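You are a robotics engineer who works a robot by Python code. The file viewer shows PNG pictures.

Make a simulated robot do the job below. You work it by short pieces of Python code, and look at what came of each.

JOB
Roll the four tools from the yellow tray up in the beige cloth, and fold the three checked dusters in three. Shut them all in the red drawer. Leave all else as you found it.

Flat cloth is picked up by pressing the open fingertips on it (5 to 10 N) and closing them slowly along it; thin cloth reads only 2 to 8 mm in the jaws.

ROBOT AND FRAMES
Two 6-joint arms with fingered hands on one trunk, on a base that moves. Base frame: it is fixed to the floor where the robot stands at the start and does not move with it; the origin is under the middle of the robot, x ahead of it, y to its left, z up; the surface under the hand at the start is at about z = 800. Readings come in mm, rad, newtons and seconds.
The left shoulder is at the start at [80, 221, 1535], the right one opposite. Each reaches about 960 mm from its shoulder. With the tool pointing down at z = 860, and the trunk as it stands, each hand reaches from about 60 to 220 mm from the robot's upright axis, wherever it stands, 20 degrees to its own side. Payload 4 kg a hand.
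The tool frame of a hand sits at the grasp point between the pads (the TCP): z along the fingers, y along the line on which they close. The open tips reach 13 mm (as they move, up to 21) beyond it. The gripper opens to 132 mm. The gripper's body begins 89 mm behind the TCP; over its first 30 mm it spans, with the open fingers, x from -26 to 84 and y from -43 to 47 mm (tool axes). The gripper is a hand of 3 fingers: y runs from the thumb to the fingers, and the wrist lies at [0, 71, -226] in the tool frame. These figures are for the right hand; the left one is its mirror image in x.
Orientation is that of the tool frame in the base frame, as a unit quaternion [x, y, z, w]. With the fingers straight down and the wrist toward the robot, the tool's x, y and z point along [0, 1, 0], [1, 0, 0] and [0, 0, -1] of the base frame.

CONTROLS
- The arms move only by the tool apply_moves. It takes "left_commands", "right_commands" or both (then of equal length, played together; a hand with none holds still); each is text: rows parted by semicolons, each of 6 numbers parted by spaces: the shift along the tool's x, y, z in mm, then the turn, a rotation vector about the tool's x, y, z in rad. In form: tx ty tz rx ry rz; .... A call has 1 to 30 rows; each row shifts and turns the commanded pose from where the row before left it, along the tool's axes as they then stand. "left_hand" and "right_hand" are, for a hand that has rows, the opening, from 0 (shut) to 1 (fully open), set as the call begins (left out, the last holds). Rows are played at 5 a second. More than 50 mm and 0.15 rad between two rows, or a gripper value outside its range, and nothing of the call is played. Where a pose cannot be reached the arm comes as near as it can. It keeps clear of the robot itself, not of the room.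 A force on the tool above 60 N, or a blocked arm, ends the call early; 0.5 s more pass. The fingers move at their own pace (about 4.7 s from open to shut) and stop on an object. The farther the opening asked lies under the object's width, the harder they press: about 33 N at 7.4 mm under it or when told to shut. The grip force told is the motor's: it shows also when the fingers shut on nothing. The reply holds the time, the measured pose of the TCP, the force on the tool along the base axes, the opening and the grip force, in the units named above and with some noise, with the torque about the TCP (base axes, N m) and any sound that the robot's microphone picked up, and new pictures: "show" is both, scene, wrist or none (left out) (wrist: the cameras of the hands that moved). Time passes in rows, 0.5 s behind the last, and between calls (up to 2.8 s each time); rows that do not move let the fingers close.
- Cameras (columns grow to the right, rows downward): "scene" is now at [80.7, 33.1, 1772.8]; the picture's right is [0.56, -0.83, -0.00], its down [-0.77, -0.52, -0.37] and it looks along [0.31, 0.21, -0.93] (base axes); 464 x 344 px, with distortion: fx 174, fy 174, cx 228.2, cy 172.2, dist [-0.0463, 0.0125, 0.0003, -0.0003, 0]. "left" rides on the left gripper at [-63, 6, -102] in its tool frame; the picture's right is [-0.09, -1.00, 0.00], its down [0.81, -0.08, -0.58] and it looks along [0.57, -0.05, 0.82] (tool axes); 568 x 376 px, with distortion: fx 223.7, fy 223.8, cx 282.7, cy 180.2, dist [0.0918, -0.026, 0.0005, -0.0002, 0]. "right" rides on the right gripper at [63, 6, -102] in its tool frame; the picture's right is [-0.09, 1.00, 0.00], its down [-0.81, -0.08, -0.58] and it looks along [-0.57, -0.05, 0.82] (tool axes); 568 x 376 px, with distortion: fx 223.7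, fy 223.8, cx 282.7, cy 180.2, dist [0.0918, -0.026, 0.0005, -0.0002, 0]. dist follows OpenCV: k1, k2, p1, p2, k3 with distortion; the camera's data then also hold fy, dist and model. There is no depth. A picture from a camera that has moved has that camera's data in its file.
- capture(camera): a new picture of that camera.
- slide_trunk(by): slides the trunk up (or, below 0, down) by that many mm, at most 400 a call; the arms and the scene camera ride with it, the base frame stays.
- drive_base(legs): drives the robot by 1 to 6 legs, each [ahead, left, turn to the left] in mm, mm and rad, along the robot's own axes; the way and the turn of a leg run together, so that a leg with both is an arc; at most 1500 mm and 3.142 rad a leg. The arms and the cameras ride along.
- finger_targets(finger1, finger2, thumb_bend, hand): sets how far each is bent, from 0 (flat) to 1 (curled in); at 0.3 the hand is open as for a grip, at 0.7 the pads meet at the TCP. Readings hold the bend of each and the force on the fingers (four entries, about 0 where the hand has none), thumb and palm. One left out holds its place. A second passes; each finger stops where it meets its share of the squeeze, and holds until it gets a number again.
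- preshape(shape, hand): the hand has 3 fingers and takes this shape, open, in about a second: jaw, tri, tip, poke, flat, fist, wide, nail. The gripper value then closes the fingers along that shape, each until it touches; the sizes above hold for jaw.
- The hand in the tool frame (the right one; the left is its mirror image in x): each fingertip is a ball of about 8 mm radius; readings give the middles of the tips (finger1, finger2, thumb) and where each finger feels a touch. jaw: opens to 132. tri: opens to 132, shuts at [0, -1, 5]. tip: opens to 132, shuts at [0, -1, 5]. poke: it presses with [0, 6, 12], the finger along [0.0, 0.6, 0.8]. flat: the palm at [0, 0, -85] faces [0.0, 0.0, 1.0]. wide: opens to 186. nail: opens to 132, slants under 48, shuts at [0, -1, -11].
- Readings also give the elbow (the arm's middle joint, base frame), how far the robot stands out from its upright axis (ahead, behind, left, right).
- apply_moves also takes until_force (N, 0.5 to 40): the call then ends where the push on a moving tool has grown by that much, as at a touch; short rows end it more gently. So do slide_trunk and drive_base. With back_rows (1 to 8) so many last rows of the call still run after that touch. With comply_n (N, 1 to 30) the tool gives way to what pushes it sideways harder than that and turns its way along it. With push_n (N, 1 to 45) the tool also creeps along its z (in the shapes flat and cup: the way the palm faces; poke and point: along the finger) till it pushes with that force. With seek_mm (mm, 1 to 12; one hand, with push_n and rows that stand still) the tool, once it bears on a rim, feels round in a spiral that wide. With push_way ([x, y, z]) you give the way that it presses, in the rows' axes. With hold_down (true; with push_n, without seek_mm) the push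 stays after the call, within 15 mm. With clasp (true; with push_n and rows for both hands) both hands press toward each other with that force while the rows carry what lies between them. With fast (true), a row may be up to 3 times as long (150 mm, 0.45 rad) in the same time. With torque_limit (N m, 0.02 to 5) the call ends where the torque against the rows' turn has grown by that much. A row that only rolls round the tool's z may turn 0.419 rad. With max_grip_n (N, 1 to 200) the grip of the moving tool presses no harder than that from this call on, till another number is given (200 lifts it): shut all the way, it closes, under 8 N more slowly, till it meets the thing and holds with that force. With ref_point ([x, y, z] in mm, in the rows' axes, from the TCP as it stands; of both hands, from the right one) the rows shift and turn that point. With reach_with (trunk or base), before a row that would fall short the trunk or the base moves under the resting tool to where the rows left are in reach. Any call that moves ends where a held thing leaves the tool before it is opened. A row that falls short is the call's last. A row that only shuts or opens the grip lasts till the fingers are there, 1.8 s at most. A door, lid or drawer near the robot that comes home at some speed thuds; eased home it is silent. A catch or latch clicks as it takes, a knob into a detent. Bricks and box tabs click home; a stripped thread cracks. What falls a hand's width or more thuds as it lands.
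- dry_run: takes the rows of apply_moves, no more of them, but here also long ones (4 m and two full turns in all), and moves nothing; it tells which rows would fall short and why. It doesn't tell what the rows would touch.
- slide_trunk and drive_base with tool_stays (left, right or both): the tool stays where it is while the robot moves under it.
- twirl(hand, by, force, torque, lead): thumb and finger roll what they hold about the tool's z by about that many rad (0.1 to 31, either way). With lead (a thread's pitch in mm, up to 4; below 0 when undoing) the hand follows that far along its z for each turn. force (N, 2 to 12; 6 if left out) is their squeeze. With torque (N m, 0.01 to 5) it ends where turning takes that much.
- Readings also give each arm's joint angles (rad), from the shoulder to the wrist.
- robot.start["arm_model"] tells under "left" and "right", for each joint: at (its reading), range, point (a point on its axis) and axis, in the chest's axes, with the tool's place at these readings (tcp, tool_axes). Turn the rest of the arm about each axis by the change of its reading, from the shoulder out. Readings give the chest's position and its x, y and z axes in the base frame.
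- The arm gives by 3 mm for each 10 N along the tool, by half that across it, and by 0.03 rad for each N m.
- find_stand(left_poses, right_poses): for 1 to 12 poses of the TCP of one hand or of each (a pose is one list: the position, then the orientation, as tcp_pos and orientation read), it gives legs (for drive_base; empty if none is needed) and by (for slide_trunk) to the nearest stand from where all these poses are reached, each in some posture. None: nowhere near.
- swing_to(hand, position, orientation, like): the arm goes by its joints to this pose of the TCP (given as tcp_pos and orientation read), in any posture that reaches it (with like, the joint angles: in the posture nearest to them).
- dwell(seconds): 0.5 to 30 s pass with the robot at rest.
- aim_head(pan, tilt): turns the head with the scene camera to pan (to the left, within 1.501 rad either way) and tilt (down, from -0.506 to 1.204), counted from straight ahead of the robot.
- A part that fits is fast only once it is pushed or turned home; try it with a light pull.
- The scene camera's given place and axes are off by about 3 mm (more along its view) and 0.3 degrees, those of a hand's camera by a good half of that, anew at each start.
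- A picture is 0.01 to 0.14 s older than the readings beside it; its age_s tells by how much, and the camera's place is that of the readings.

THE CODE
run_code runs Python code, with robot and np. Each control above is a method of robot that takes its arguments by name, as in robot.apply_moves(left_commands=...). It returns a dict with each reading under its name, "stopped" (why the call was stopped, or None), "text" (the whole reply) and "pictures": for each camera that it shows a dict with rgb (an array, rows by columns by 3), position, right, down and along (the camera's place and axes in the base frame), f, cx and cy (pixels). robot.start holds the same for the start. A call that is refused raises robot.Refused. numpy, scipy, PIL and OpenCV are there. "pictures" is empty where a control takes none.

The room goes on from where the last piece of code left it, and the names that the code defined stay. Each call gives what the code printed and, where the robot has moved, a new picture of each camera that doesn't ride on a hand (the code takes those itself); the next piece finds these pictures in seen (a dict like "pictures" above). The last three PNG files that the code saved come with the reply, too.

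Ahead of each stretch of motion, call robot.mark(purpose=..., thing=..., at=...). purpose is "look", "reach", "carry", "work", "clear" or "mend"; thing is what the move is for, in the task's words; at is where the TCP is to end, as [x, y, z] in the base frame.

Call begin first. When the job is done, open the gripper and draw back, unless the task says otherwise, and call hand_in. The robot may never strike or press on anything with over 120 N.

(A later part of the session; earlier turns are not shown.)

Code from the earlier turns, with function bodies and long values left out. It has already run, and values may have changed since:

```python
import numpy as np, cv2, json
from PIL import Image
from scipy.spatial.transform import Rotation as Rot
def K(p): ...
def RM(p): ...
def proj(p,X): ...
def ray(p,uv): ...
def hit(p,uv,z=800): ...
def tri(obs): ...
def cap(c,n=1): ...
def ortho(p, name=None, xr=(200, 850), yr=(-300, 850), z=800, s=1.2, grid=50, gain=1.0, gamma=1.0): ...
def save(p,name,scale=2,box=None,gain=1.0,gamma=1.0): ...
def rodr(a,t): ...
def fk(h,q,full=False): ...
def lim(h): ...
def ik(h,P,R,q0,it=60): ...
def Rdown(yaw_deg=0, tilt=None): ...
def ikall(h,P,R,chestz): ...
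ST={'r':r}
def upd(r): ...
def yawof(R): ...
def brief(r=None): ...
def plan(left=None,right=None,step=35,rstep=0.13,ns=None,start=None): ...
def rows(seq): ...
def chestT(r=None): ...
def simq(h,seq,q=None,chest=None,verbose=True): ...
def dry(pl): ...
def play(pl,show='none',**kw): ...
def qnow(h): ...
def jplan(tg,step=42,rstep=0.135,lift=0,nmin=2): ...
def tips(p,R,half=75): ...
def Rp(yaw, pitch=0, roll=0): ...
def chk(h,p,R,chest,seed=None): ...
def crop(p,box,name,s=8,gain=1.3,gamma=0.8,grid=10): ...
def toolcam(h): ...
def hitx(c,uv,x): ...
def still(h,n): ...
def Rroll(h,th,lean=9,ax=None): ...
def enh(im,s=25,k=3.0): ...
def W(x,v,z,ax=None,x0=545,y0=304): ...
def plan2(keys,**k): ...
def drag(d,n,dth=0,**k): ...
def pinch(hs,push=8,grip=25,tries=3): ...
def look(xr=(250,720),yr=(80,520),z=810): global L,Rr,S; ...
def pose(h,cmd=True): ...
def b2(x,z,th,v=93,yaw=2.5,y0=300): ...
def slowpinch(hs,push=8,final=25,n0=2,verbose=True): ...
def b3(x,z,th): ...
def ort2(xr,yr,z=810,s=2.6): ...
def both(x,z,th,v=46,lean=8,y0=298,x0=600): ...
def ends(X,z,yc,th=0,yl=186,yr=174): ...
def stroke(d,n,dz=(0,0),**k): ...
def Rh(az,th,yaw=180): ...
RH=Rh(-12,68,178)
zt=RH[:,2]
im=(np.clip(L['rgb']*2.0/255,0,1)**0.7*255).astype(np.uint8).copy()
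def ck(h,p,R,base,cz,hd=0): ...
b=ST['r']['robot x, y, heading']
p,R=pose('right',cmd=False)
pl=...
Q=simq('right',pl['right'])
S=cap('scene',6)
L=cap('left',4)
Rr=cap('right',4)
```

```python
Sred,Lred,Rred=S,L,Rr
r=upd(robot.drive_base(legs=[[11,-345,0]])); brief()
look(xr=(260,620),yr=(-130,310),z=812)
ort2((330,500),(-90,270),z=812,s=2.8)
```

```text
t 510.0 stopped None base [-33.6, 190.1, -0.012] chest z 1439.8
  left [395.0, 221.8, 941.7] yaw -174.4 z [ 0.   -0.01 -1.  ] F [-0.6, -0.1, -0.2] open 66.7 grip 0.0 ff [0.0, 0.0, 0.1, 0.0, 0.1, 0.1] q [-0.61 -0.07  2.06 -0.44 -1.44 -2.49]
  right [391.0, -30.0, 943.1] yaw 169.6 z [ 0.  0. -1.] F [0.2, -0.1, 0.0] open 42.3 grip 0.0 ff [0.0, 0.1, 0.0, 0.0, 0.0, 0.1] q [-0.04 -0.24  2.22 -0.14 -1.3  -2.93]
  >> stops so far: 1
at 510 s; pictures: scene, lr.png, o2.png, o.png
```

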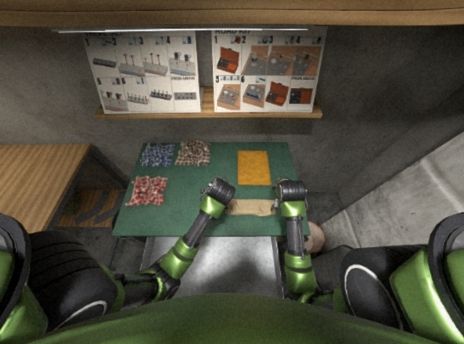

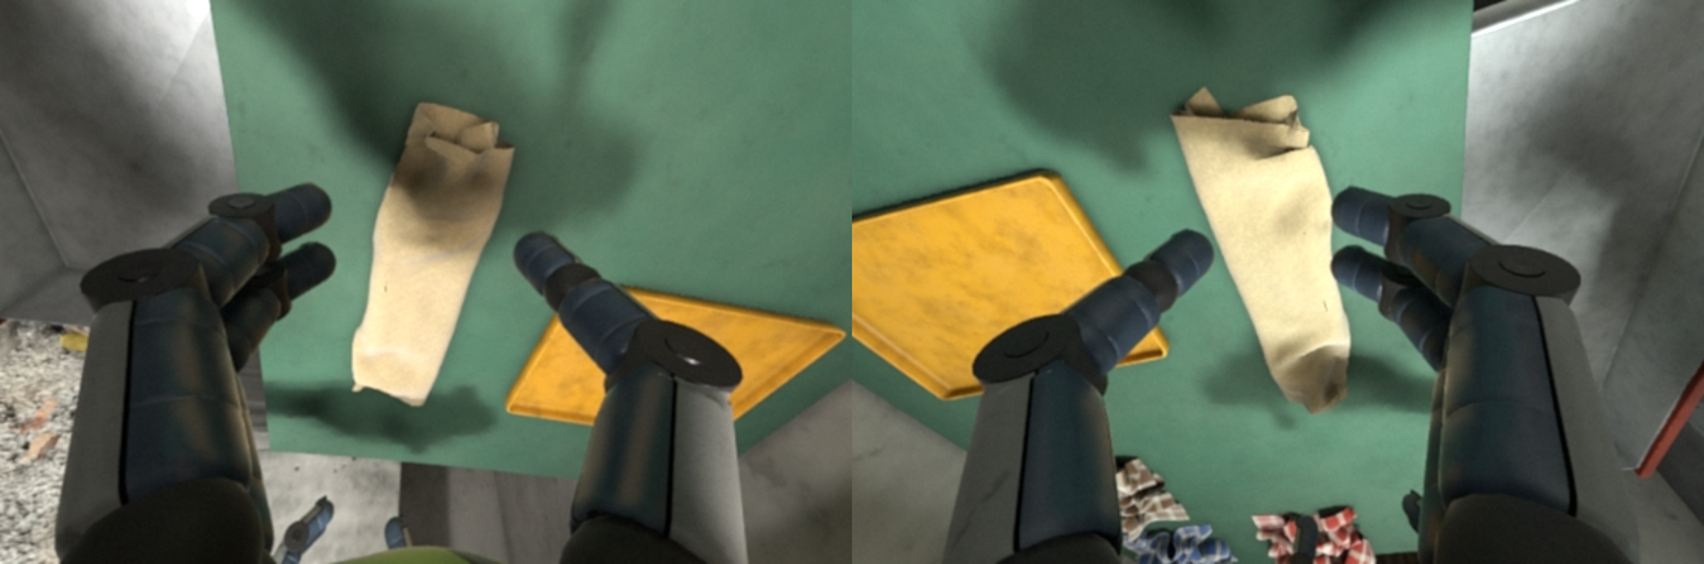

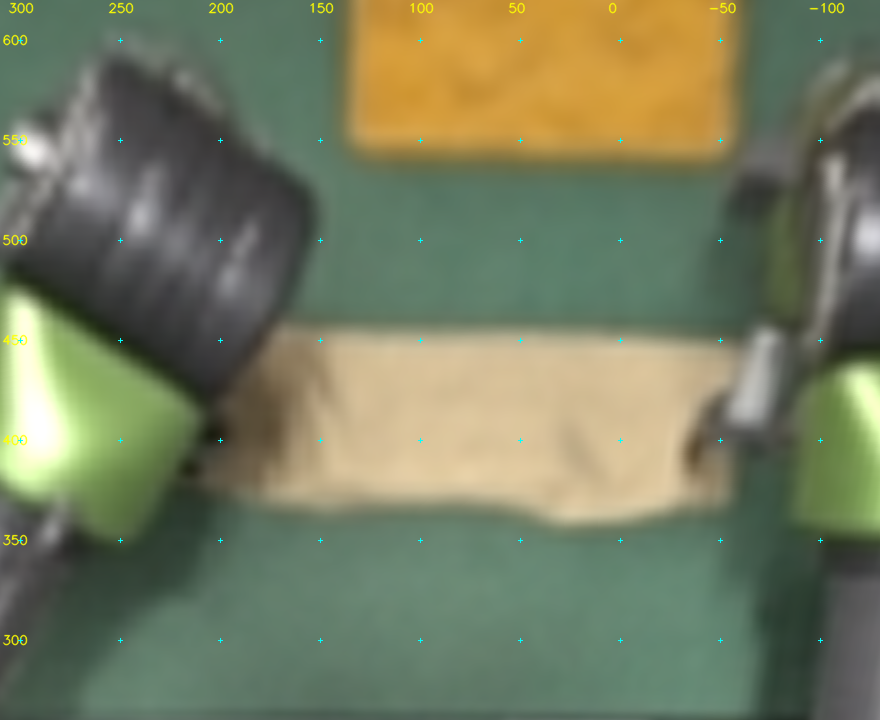

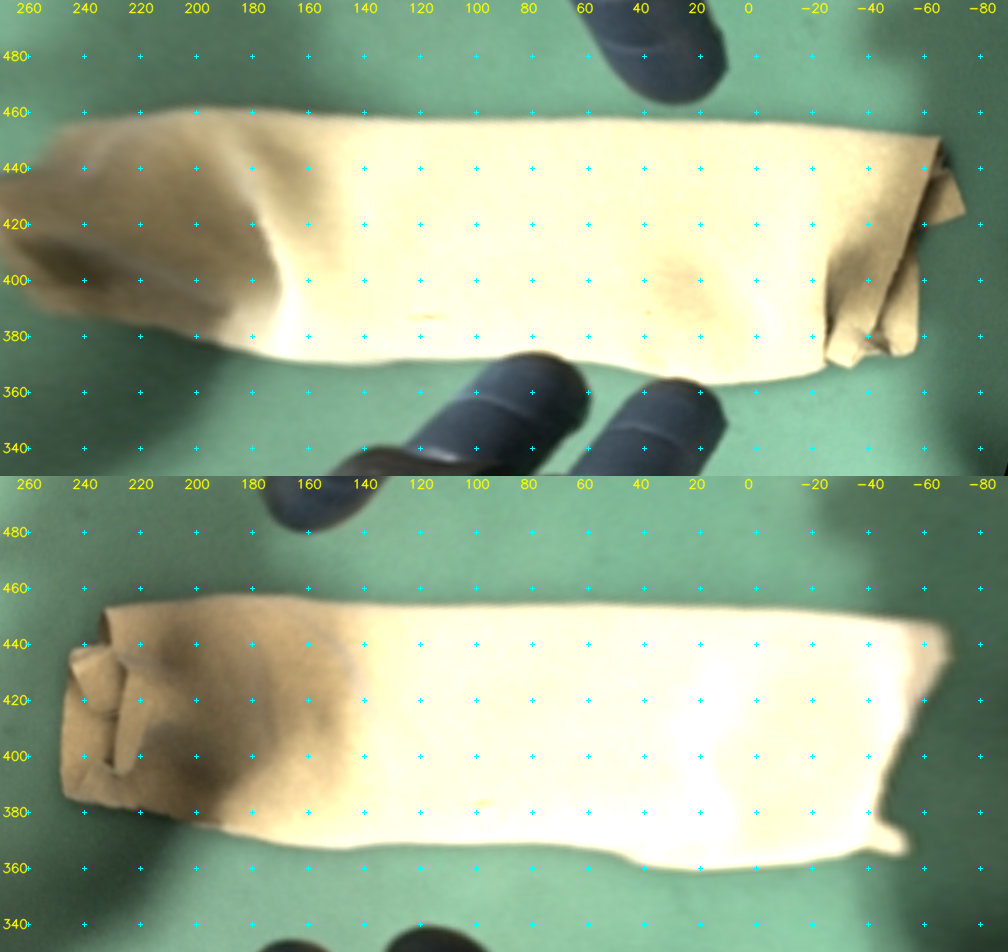

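```python
robot.mark(purpose='reach',thing='both ends of the beige roll',at=[416,207,815])
RL=Rp(184,-1); RR=Rp(171,-1)
pl=plan(left=[([416,208,850],RL),([416,208,818],RL)],right=[([411,-25,850],RR),([411,-25,818],RR)],step=[26,12])
for h in pl: simq(h,pl[h])
r=play(pl,left_hand=0.66,right_hand=0.70,max_grip_n=200); brief()
L=cap('left',3); Rr=cap('right',3)
Image.fromarray(np.hstack([np.clip(L['rgb']*1.25,0,255),np.clip(Rr['rgb']*1.25,0,255)]).astype(np.uint8)).resize((1704,564),Image.BICUBIC).save('lr.png')
```

```text
left rows 7 worst err 0.2 min margin 0.51 end q [-0.6  -0.03  1.65 -0.45 -1.11 -2.37]
right rows 7 worst err 0.2 min margin 0.07 end q [-0.06 -0.2   1.83 -0.16 -0.96 -2.89]
t 512.3 stopped None base [-33.6, 189.6, -0.012] chest z 1439.8
  left [415.9, 206.5, 817.8] yaw -176.0 z [-0.02  0.   -1.  ] F [-0.4, -0.2, 0.1] open 87.9 grip 0.1 ff [0.0, 0.1, 0.0, 0.1, 0.0, 0.1] q [-0.6  -0.04  1.66 -0.46 -1.11 -2.37]
  right [411.0, -27.1, 817.9] yaw 170.9 z [-0.02  0.01 -1.  ] F [0.5, 0.1, 0.5] open 93.1 grip 0.0 ff [0.0, 0.0, 0.0, 0.0, 0.0, 0.0] q [-0.05 -0.21  1.84 -0.16 -0.96 -2.89]
  >> left joints allow a turn about the tool's z of: [0.349, -1.571]
  >> right joints allow a turn about the tool's z of: [1.745, 0.0]
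  >> stops so far: 1
at 512 s; pictures: scene, lr.png
```

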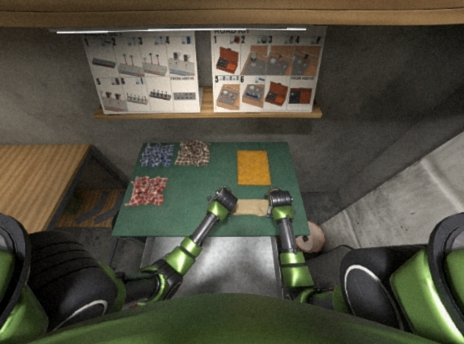

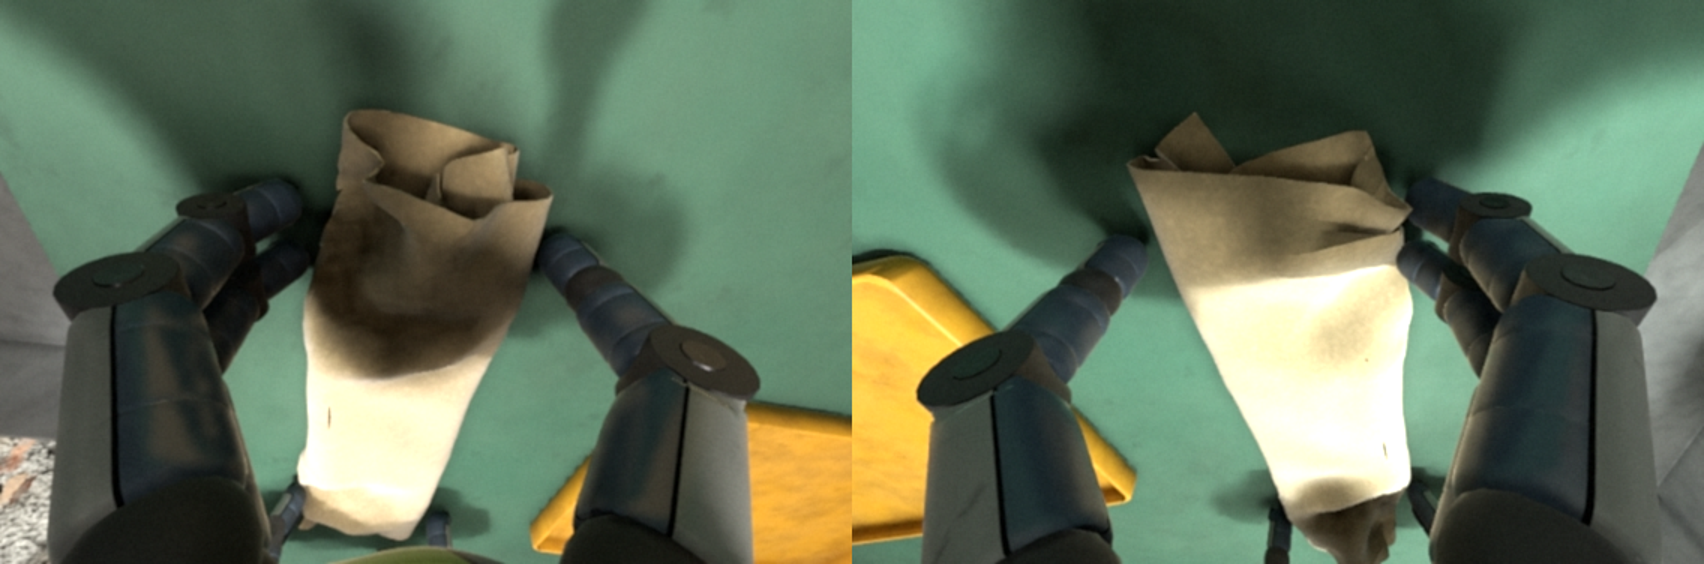

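```python
r=slowpinch(['left','right'],push=7,final=30)
r=play(still(['left','right'],3),max_grip_n=30,left_hand=0,right_hand=0)
print(r['left_fingertips'],r['right_fingertips'])
robot.mark(purpose='carry',thing='beige roll to the red drawer',at=[190,245,700])
pl=plan(left=[([416,208,848],RL)],right=[([411,-26,848],RR)],ns=[6])
r=play(pl); r=upd(robot.dwell(seconds=0.5)); brief()
print(r['left_fingertips'],r['right_fingertips'])
look(xr=(260,620),yr=(-130,310),z=830)
```

```text
slow 0  [(15.1, 6.9, 7.3), (15.9, 7.3, 6.6)]
  firm  [(12.5, 30.7, 3.3), (12.5, 30.0, 3.3)]
[[-12.7, -8.3, 0.5], [11.8, -5.8, 1.7], [0.7, -25.3, 1.7]] [[11.8, 1.4, 2.6], [-12.3, 5.4, 2.1], [0.1, -14.4, 0.9]]
t 528.4 stopped None base [-33.6, 189.6, -0.012] chest z 1439.8
  left [415.4, 207.5, 847.7] yaw -176.0 z [-0.02  0.   -1.  ] F [-0.4, -1.6, -3.0] open 12.5 grip 29.8 ff [0.1, 0.1, 0.1, 0.1, 0.0, 0.0] q [-0.6  -0.04  1.75 -0.44 -1.19 -2.41]
  right [410.4, -25.6, 847.8] yaw 171.0 z [-0.02 -0.   -1.  ] F [0.3, 1.8, -2.6] open 11.9 grip 30.3 ff [0.0, 0.0, 0.0, 0.0, 0.0, 0.0] q [-0.06 -0.22  1.92 -0.16 -1.05 -2.9 ]
  >> stops so far: 1
[[-12.7, -8.3, 0.5], [11.8, -5.8, 1.7], [0.7, -25.3, 1.7]] [[11.8, 1.4, 2.6], [-11.9, 6.0, 3.1], [0.1, -14.4, 0.9]]
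at 528 s; pictures: scene, lr.png, o2.png
```

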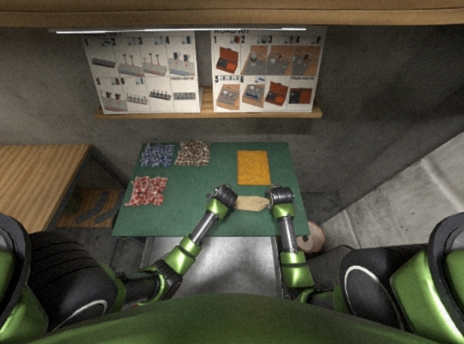

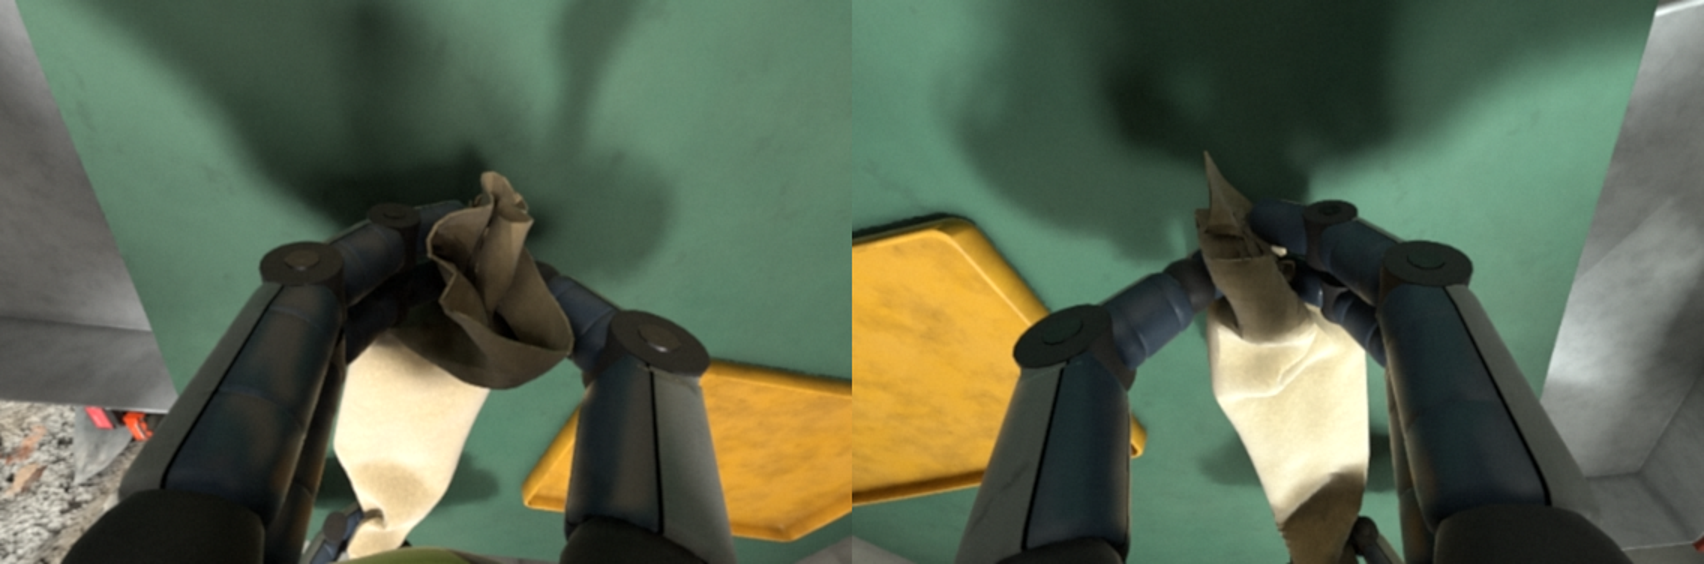

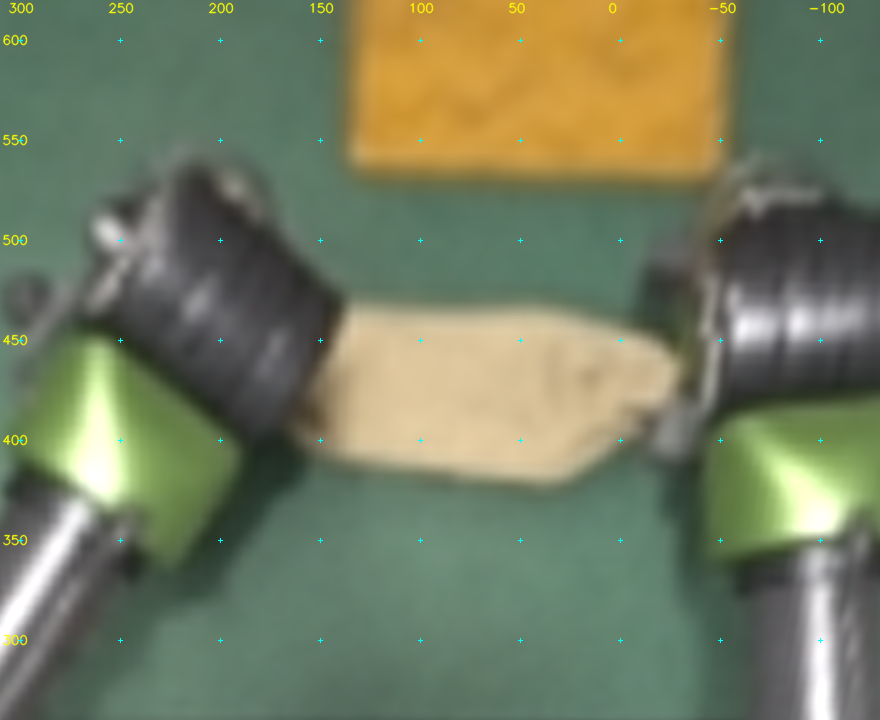

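```python
def ends2(X,z,yc,th=0,yl=186,yr=171): return {'left':([X-16,yc+116.5,z],Rp(yl,th)),'right':([X-5,yc-116.5,z],Rp(yr,th))}
pl=plan2([ends2(400,868,98),ends2(250,868,128),ends2(178,845,130),ends2(168,750,130),ends2(186,720,130,3),ends2(198,708,130,5)],step=[18,26,22,20,12,7])
for h in pl: Q=simq(h,pl[h]); print(np.round(Q[::2],2))
dry(pl)
```

```text
left rows 24 worst err 0.3 min margin 0.40 end q [-1.29 -0.45  1.65 -0.85 -1.19 -1.41]
[[-0.59 -0.03  1.75 -0.43 -1.19 -2.42  0.01]
 [-0.62 -0.09  1.84 -0.46 -1.23 -2.38  0.25]
 [-0.68 -0.18  1.94 -0.5  -1.27 -2.33  0.  ]
 [-0.76 -0.3   2.05 -0.54 -1.3  -2.24  0.  ]
 [-0.88 -0.41  2.13 -0.59 -1.33 -2.12  0.01]
 [-1.03 -0.49  2.16 -0.64 -1.38 -1.96  0.  ]
 [-1.2  -0.54  2.16 -0.68 -1.44 -1.8   0.01]
 [-1.31 -0.55  2.09 -0.69 -1.45 -1.67  0.  ]
 [-1.33 -0.53  1.97 -0.71 -1.38 -1.58  0.  ]
 [-1.35 -0.51  1.84 -0.72 -1.32 -1.5   0.  ]
 [-1.33 -0.48  1.75 -0.77 -1.26 -1.46  0.  ]
 [-1.31 -0.46  1.69 -0.81 -1.22 -1.43  0.1 ]
 [-1.29 -0.45  1.65 -0.85 -1.19 -1.41  0.11]]
right rows 24 worst err 0.2 min margin 0.10 end q [-0.74 -0.66  1.74 -0.92 -0.75 -1.65]
[[-0.06 -0.21  1.92 -0.16 -1.05 -2.9   0.01]
 [-0.08 -0.24  1.98 -0.17 -1.07 -2.88  0.08]
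 [-0.12 -0.32  2.07 -0.2  -1.07 -2.84  0.01]
 [-0.19 -0.46  2.16 -0.25 -1.05 -2.75  0.01]
 [-0.31 -0.59  2.23 -0.34 -1.02 -2.6   0.02]
 [-0.45 -0.7   2.26 -0.44 -1.   -2.41  0.02]
 [-0.62 -0.79  2.26 -0.56 -1.   -2.18  0.06]
 [-0.76 -0.81  2.19 -0.65 -1.01 -1.98  0.01]
 [-0.8  -0.78  2.07 -0.69 -0.95 -1.88  0.01]
 [-0.83 -0.75  1.93 -0.75 -0.91 -1.77  0.01]
 [-0.79 -0.71  1.85 -0.81 -0.84 -1.72  0.  ]
 [-0.76 -0.68  1.78 -0.87 -0.79 -1.68  0.14]
 [-0.74 -0.66  1.74 -0.92 -0.75 -1.65  0.16]]
every row is in reach
left fingertips at the last pose, as now bent (base frame): [[189.0, 259.0, 706.0], [190.0, 235.0, 705.0], [207.0, 249.0, 707.0]]
right fingertips at the last pose, as now bent (base frame): [[190.0, 2.0, 704.0], [188.0, 27.0, 704.0], [206.0, 12.0, 707.0]]
at 528 s; pictures: scene
```

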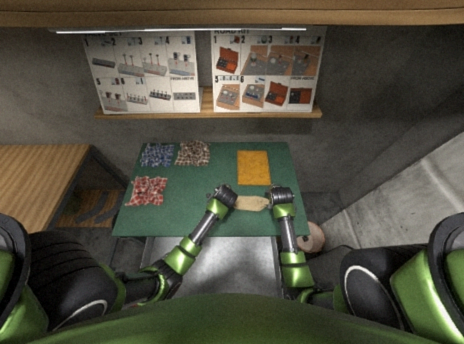

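```python
r=play(pl); brief()
look(xr=(0,330),yr=(-90,350),z=690)
```

```text
t 533.8 stopped None base [-33.6, 189.6, -0.012] chest z 1439.8
  left [182.3, 245.8, 706.7] yaw -174.1 z [ 0.08  0.   -1.  ] F [-0.8, -1.5, -2.6] open 12.5 grip 30.1 ff [0.0, 0.0, 0.0, 0.0, 0.0, 0.0] q [-1.3  -0.44  1.64 -0.84 -1.19 -1.41]
  right [191.5, 13.9, 707.9] yaw 171.3 z [ 0.08 -0.   -1.  ] F [-0.5, 0.9, -1.9] open 11.9 grip 30.1 ff [0.0, 0.0, 0.0, 0.1, 0.0, 0.1] q [-0.75 -0.66  1.75 -0.92 -0.76 -1.66]
  >> left joints allow a turn about the tool's z of: [0.873, -4.887]
  >> right joints allow a turn about the tool's z of: [5.585, -0.175]
  >> stops so far: 1
at 534 s; pictures: scene, lr.png, o2.png
```

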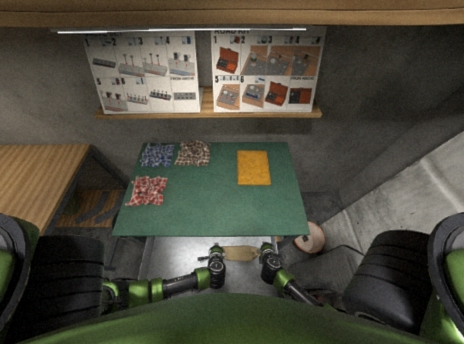

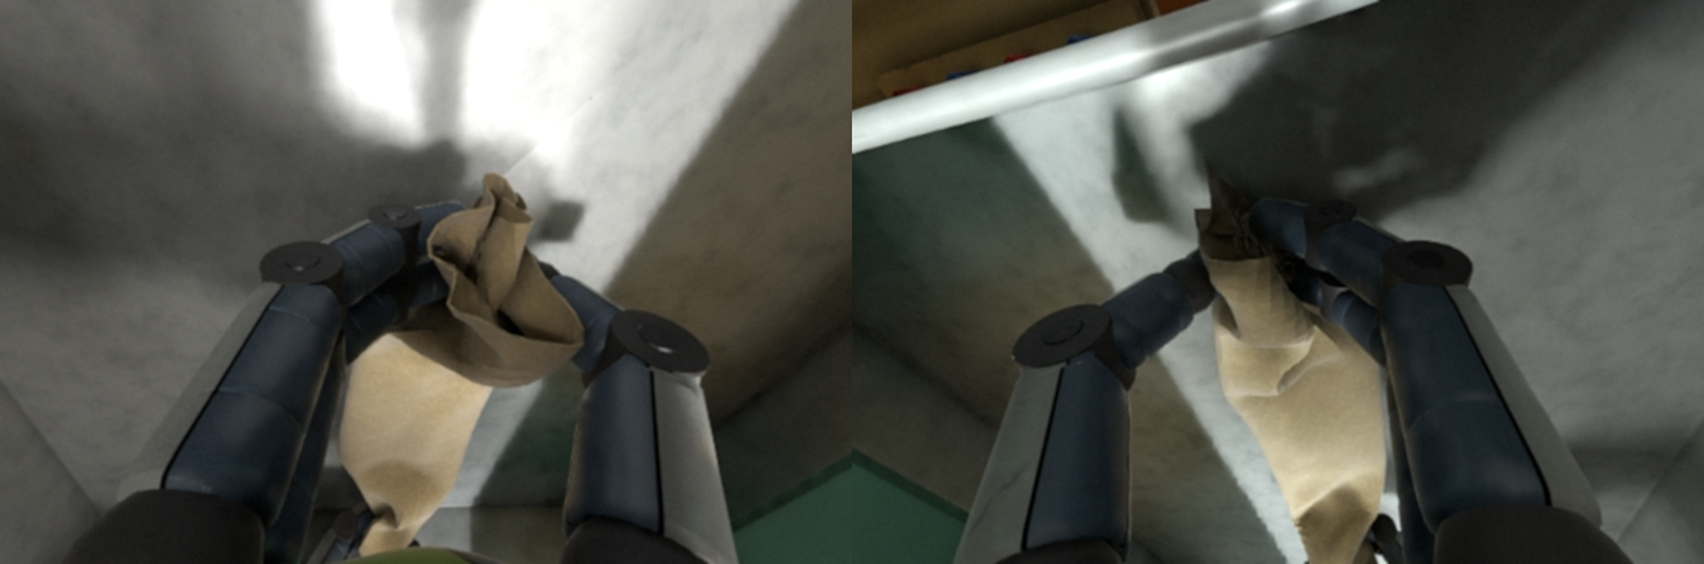

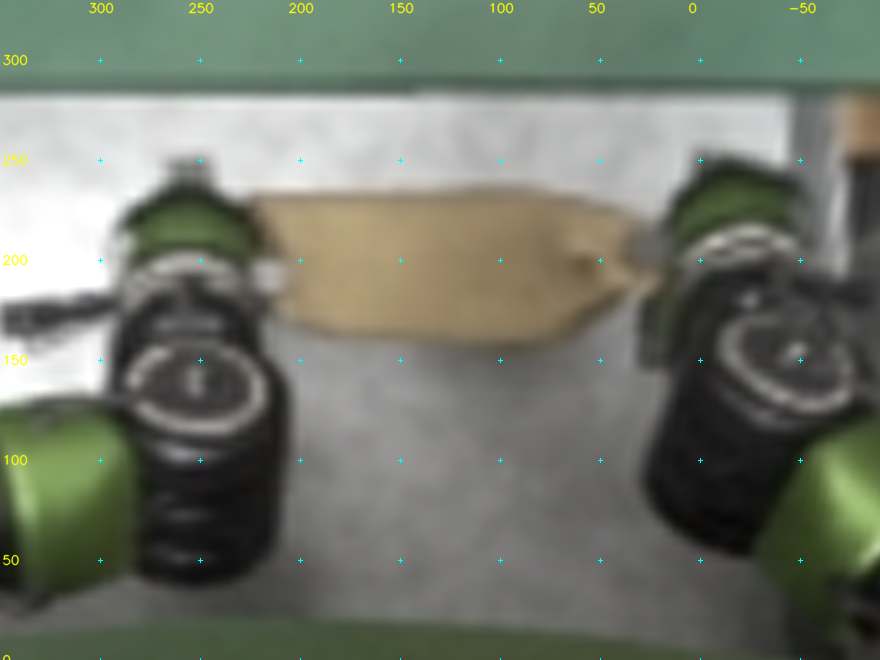

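```python
pl=plan2([ends2(202,694,130,5)],ns=[4])
r=play(pl,until_force=6); r=upd(robot.dwell(seconds=0.5)); brief()
if r['left_ft_force'][2]>-1.3 and r['right_ft_force'][2]>-1.3:
    robot.mark(purpose='clear',thing='beige roll',at=[160,250,800])
    r=play(plan2([ends2(202,697,130,5)],ns=[8]),left_hand=0.45,right_hand=0.45); brief()
look(xr=(0,330),yr=(-90,350),z=690)
```

```text
t 535.7 stopped None base [-33.6, 189.6, -0.012] chest z 1439.8
  left [185.6, 246.1, 693.9] yaw -173.6 z [ 0.09 -0.   -1.  ] F [-0.9, -0.7, 0.1] open 12.5 grip 30.2 ff [0.1, 0.0, 0.1, 0.0, 0.0, 0.0] q [-1.28 -0.42  1.59 -0.86 -1.17 -1.38]
  right [197.0, 13.8, 694.5] yaw 170.8 z [ 0.09  0.   -1.  ] F [-0.3, 0.7, 1.2] open 11.9 grip 29.8 ff [0.0, 0.1, 0.0, 0.1, 0.0, 0.0] q [-0.7  -0.64  1.69 -0.95 -0.7  -1.63]
  >> stops so far: 1
t 538.4 stopped None base [-33.6, 189.6, -0.012] chest z 1439.8
  left [186.2, 246.6, 696.2] yaw -174.1 z [ 0.09  0.   -1.  ] F [-0.6, -0.3, -0.1] open 59.4 grip 0.0 ff [0.1, 0.0, 0.0, 0.0, 0.1, 0.1] q [-1.28 -0.43  1.6  -0.86 -1.16 -1.39]
  right [197.5, 13.8, 695.8] yaw 170.8 z [ 0.09  0.   -1.  ] F [-0.3, -0.3, 0.0] open 60.3 grip 0.1 ff [0.1, 0.0, 0.1, 0.1, 0.0, 0.0] q [-0.7  -0.64  1.7  -0.94 -0.71 -1.64]
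  >> left joints allow a turn about the tool's z of: [0.873, -4.887]
  >> right joints allow a turn about the tool's z of: [5.585, -0.175]
  >> stops so far: 1
at 538 s; pictures: scene, lr.png, o2.png
```

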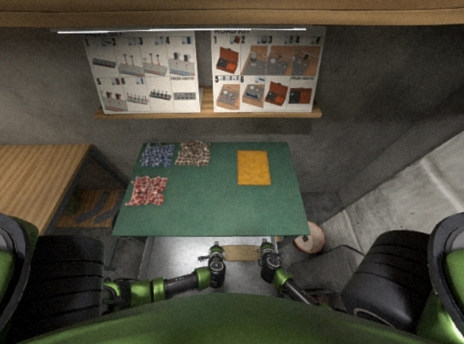

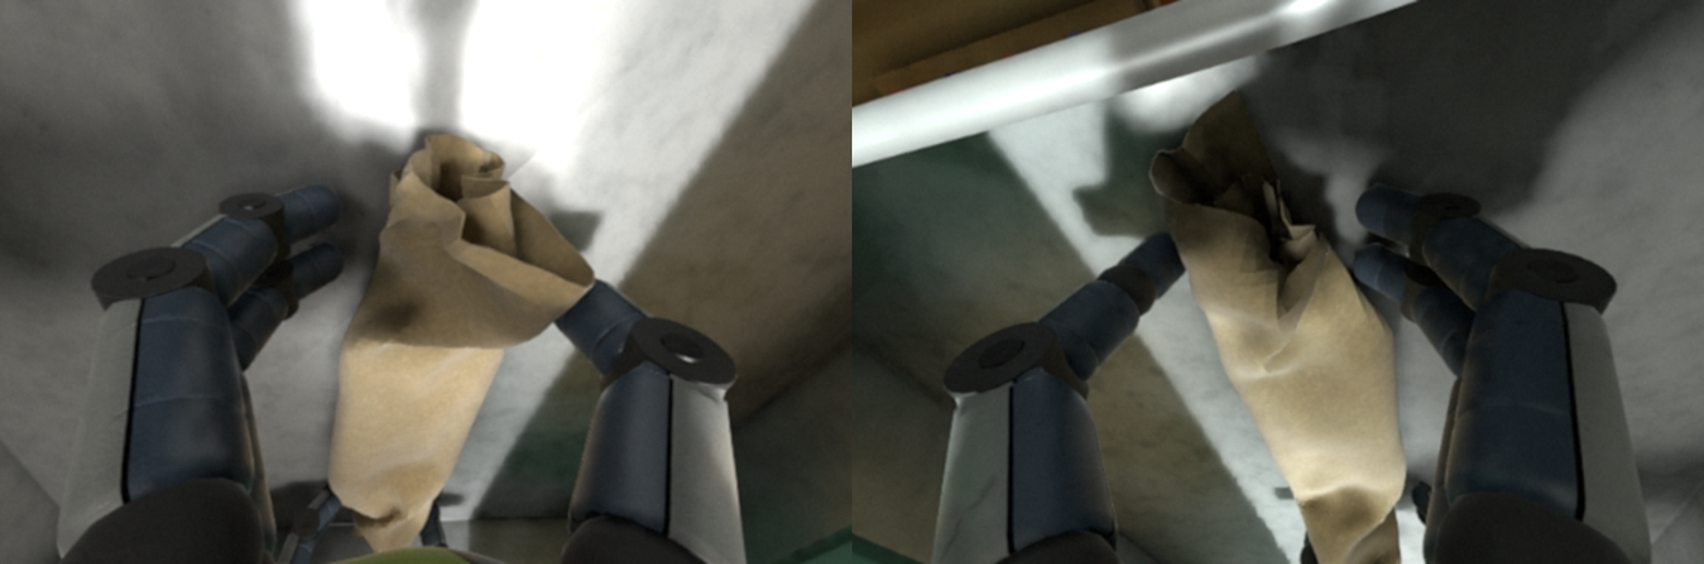

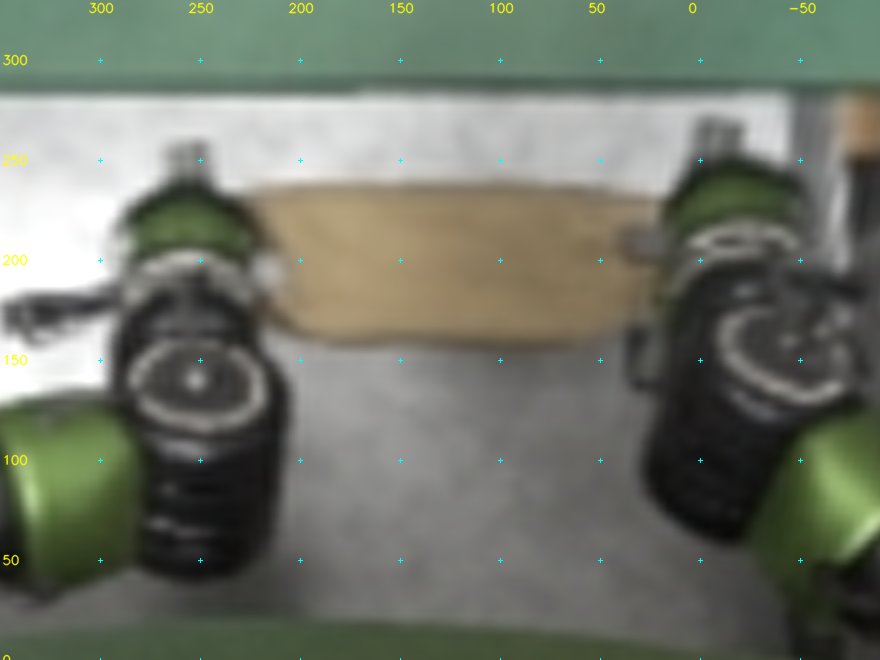

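```python
for cz in (1440,1380,1320,1260):
    print(cz,[ (x,ck('left',[x,105,814],Rp(225,0),(0,0),cz),ck('right',[x,-105,814],Rp(135,0),(0,0),cz)) for x in (470,740)],
      [ (x,ck('left',[x,105,814],Rp(195,0),(0,0),cz),ck('right',[x,-105,814],Rp(165,0),(0,0),cz)) for x in (740,)])
print('lay station')
for cz in (1440,1380):
  for z in (690,800,1000):
    print(cz,z,[(x,ck('left',[x,555,z],Rp(225,0),(-270,540),cz),ck('right',[x,290,z],Rp(135,0),(-270,540),cz)) for x in (40,140,230)])
pl=plan(left=[([186,275,706],Rp(186,5)),([182,290,740],Rp(188,4)),([185,295,850],Rp(195,0)),([400,298,930],Rp(225,0))],
        right=[([195,9,712],Rp(171,5)),([182,9,740],Rp(170,4)),([182,25,850],Rp(165,0)),([400,82,930],Rp(135,0))],step=[12,16,35,42])
for h in pl: simq(h,pl[h])
dry(pl)
```

```text
1440 [(470, 'ok 0.62(j4)', 'ok 0.62(j4)'), (740, 'NO  39(j2)', 'NO  39(j2)')] [(740, 'NO  20(j2)', 'NO  21(j2)')]
1380 [(470, 'ok 0.48(j4)', 'ok 0.48(j4)'), (740, 'ok 0.25(j2)', 'ok 0.24(j2)')] [(740, 'ok 0.53(j5)', 'ok 0.53(j5)')]
1320 [(470, 'ok 0.35(j4)', 'ok 0.34(j4)'), (740, 'ok 0.73(j2)', 'ok 0.72(j2)')] [(740, 'ok 0.43(j5)', 'ok 0.43(j5)')]
1260 [(470, 'ok 0.21(j4)', 'ok 0.21(j4)'), (740, 'ok 0.63(j4)', 'ok 0.63(j4)')] [(740, 'ok 0.37(j5)', 'ok 0.37(j5)')]
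lay station
1440 690 [(40, 'ok 0.59(j4)', 'ok 0.73(j1)'), (140, 'ok 0.74(j4)', 'ok 0.98(j1)'), (230, 'ok 0.74(j2)', 'ok 1.08(j5)')]
1440 800 [(40, 'ok 0.33(j4)', 'ok 0.57(j2)'), (140, 'ok 0.47(j4)', 'ok 0.75(j2)'), (230, 'ok 0.59(j4)', 'ok 0.83(j5)')]
1440 1000 [(40, 'NO  43(j4)', 'ok 0.01(j2)'), (140, 'ok 0.03(j4)', 'ok 0.24(j2)'), (230, 'ok 0.15(j4)', 'ok 0.37(j4)')]
1380 690 [(40, 'ok 0.45(j4)', 'ok 0.67(j1)'), (140, 'ok 0.59(j4)', 'ok 0.92(j1)'), (230, 'ok 0.72(j4)', 'ok 0.93(j5)')]
1380 800 [(40, 'ok 0.20(j4)', 'ok 0.38(j2)'), (140, 'ok 0.34(j4)', 'ok 0.57(j2)'), (230, 'ok 0.45(j4)', 'ok 0.73(j4)')]
1380 1000 [(40, 'NO  95(j4)', 'NO  51(j2)'), (140, 'NO  34(j4)', 'ok 0.14(j2)'), (230, 'ok 0.04(j4)', 'ok 0.21(j4)')]
left rows 16 worst err 0.2 min margin 0.33 end q [-0.48 -0.06  2.01 -0.66 -1.68 -2.04]
right rows 16 worst err 0.3 min margin 0.32 end q [-0.49 -0.05  2.   -0.67 -1.68 -2.04]
every row is in reach
left fingertips at the last pose, as now bent (base frame): [[365.0, 279.0, 923.0], [382.0, 262.0, 924.0], [428.0, 325.0, 925.0]]
right fingertips at the last pose, as now bent (base frame): [[364.0, 101.0, 925.0], [381.0, 118.0, 925.0], [427.0, 55.0, 926.0]]
at 538 s; pictures: scene
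```

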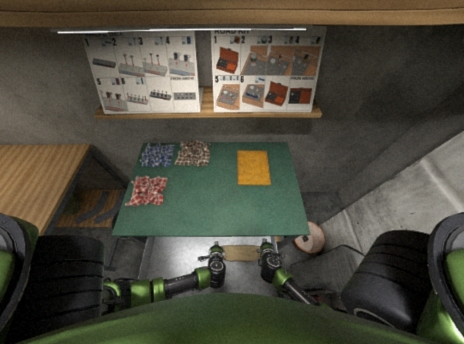

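```python
pl1={h:s[:9] for h,s in pl.items()}
print(pl1['left'][-1][0],pl1['right'][-1][0])
r=play(pl1); brief()
look(xr=(0,330),yr=(-90,350),z=690)
ort2((120,290),(-60,320),z=688,s=2.6)
```

```text
[183.5 292.5 795. ] [182.  17. 795.]
t 540.5 stopped None base [-33.6, 189.6, -0.012] chest z 1439.8
  left [183.5, 293.1, 795.3] yaw -168.6 z [ 0.03  0.   -1.  ] F [-0.5, 0.0, -0.1] open 59.4 grip 0.2 ff [0.0, 0.0, 0.1, 0.0, 0.1, 0.1] q [-1.13 -0.61  2.02 -0.74 -1.29 -1.64]
  right [181.8, 17.1, 795.1] yaw 167.9 z [ 0.04 -0.   -1.  ] F [-0.5, 0.4, 0.2] open 60.0 grip 0.0 ff [0.0, 0.0, 0.1, 0.0, 0.0, 0.0] q [-0.8  -0.76  2.08 -0.74 -1.   -1.82]
  >> left joints allow a turn about the tool's z of: [0.698, -1.222]
  >> right joints allow a turn about the tool's z of: [1.571, -0.349]
  >> stops so far: 1
at 541 s; pictures: scene, lr.png, o2.png, o.png
```

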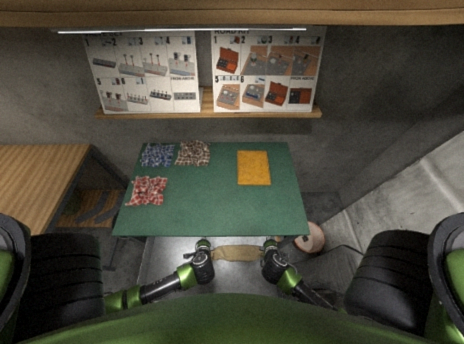

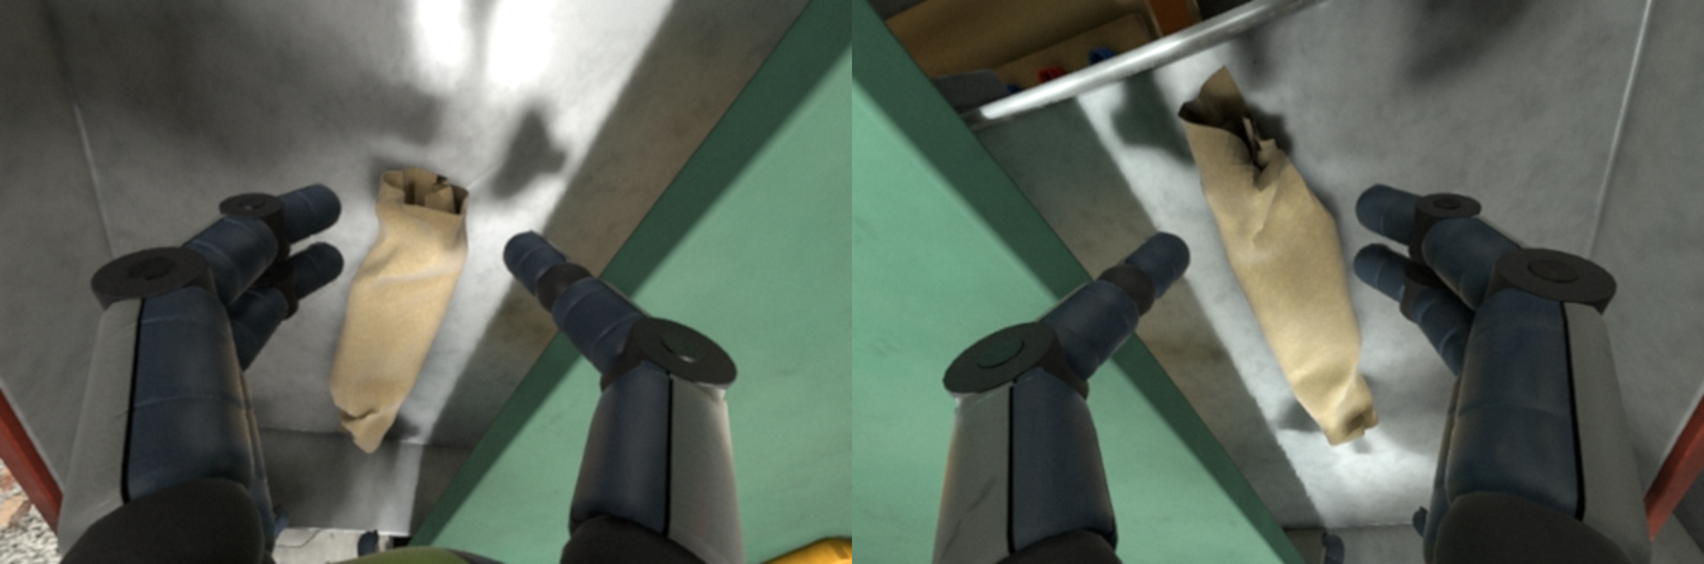

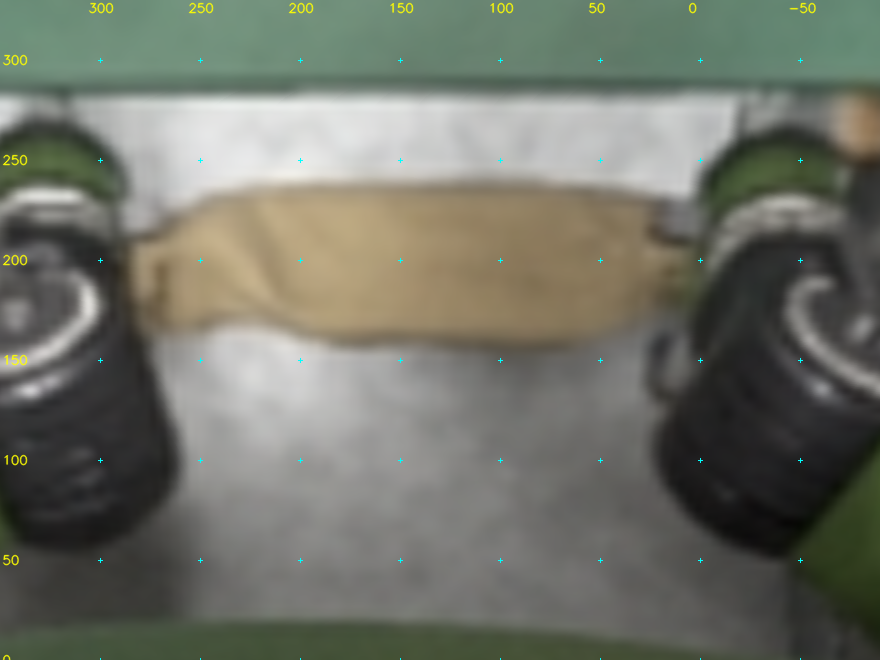

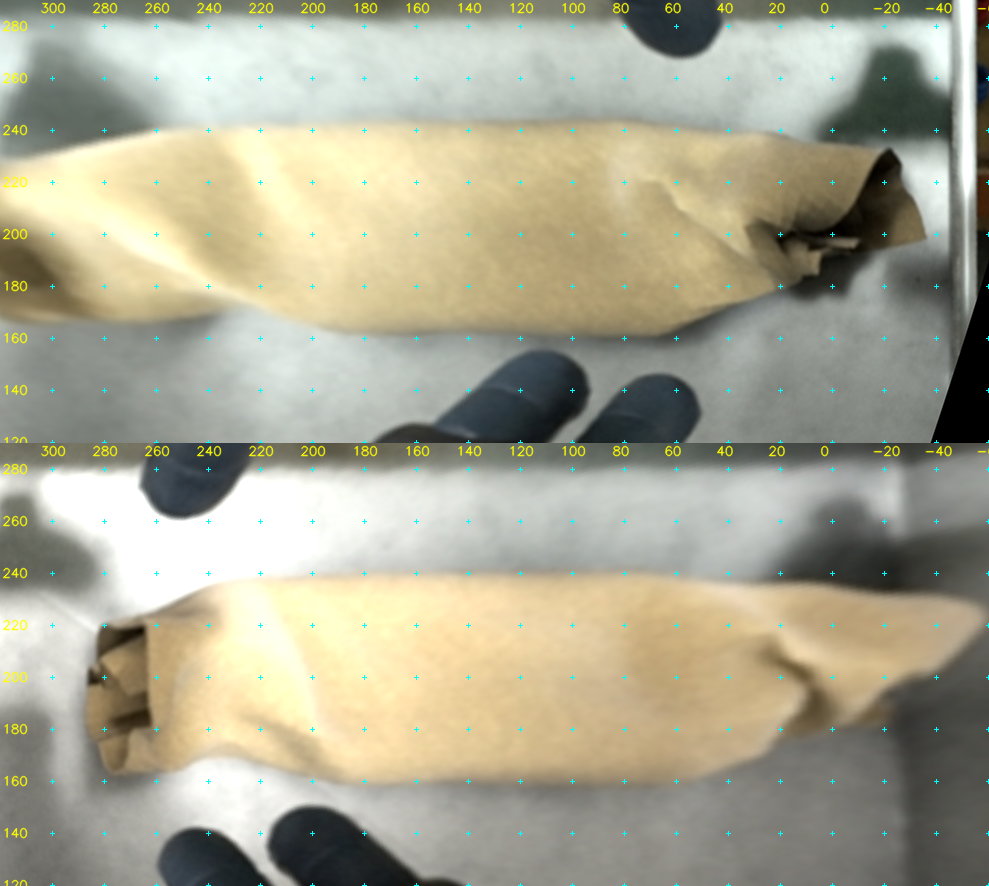

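```python
robot.mark(purpose='reach',thing='red checked duster: its near corners',at=[400,765,930])
pl=plan(left=[([185,295,850],Rp(197,0)),([400,298,930],Rp(225,0))],right=[([182,25,850],Rp(163,0)),([400,82,930],Rp(135,0))],step=[35,42])
r=play(pl,left_hand=0.45,right_hand=0.45)
r=upd(robot.drive_base(legs=[[-14,465,0.012]])); brief()
look(xr=(330,720),yr=(450,850),z=805)
ort2((380,640),(510,810),z=803,s=3)
```

```text
t 545.7 stopped None base [-49.7, 657.5, 0.005] chest z 1439.8
  left [386.0, 772.2, 930.1] yaw -134.4 z [ 0.   -0.01 -1.  ] F [-0.2, 0.0, -0.3] open 59.4 grip 0.1 ff [0.0, 0.0, 0.0, 0.0, 0.0, 0.0] q [-0.49 -0.07  2.02 -0.67 -1.69 -2.03]
  right [389.3, 555.6, 930.0] yaw 135.0 z [ 0.  0. -1.] F [-0.2, 0.4, 0.1] open 60.0 grip 0.1 ff [0.0, 0.0, 0.0, 0.0, 0.0, 0.1] q [-0.49 -0.06  2.01 -0.66 -1.68 -2.04]
  >> stops so far: 1
at 546 s; pictures: scene, lr.png, o2.png, o.png
```

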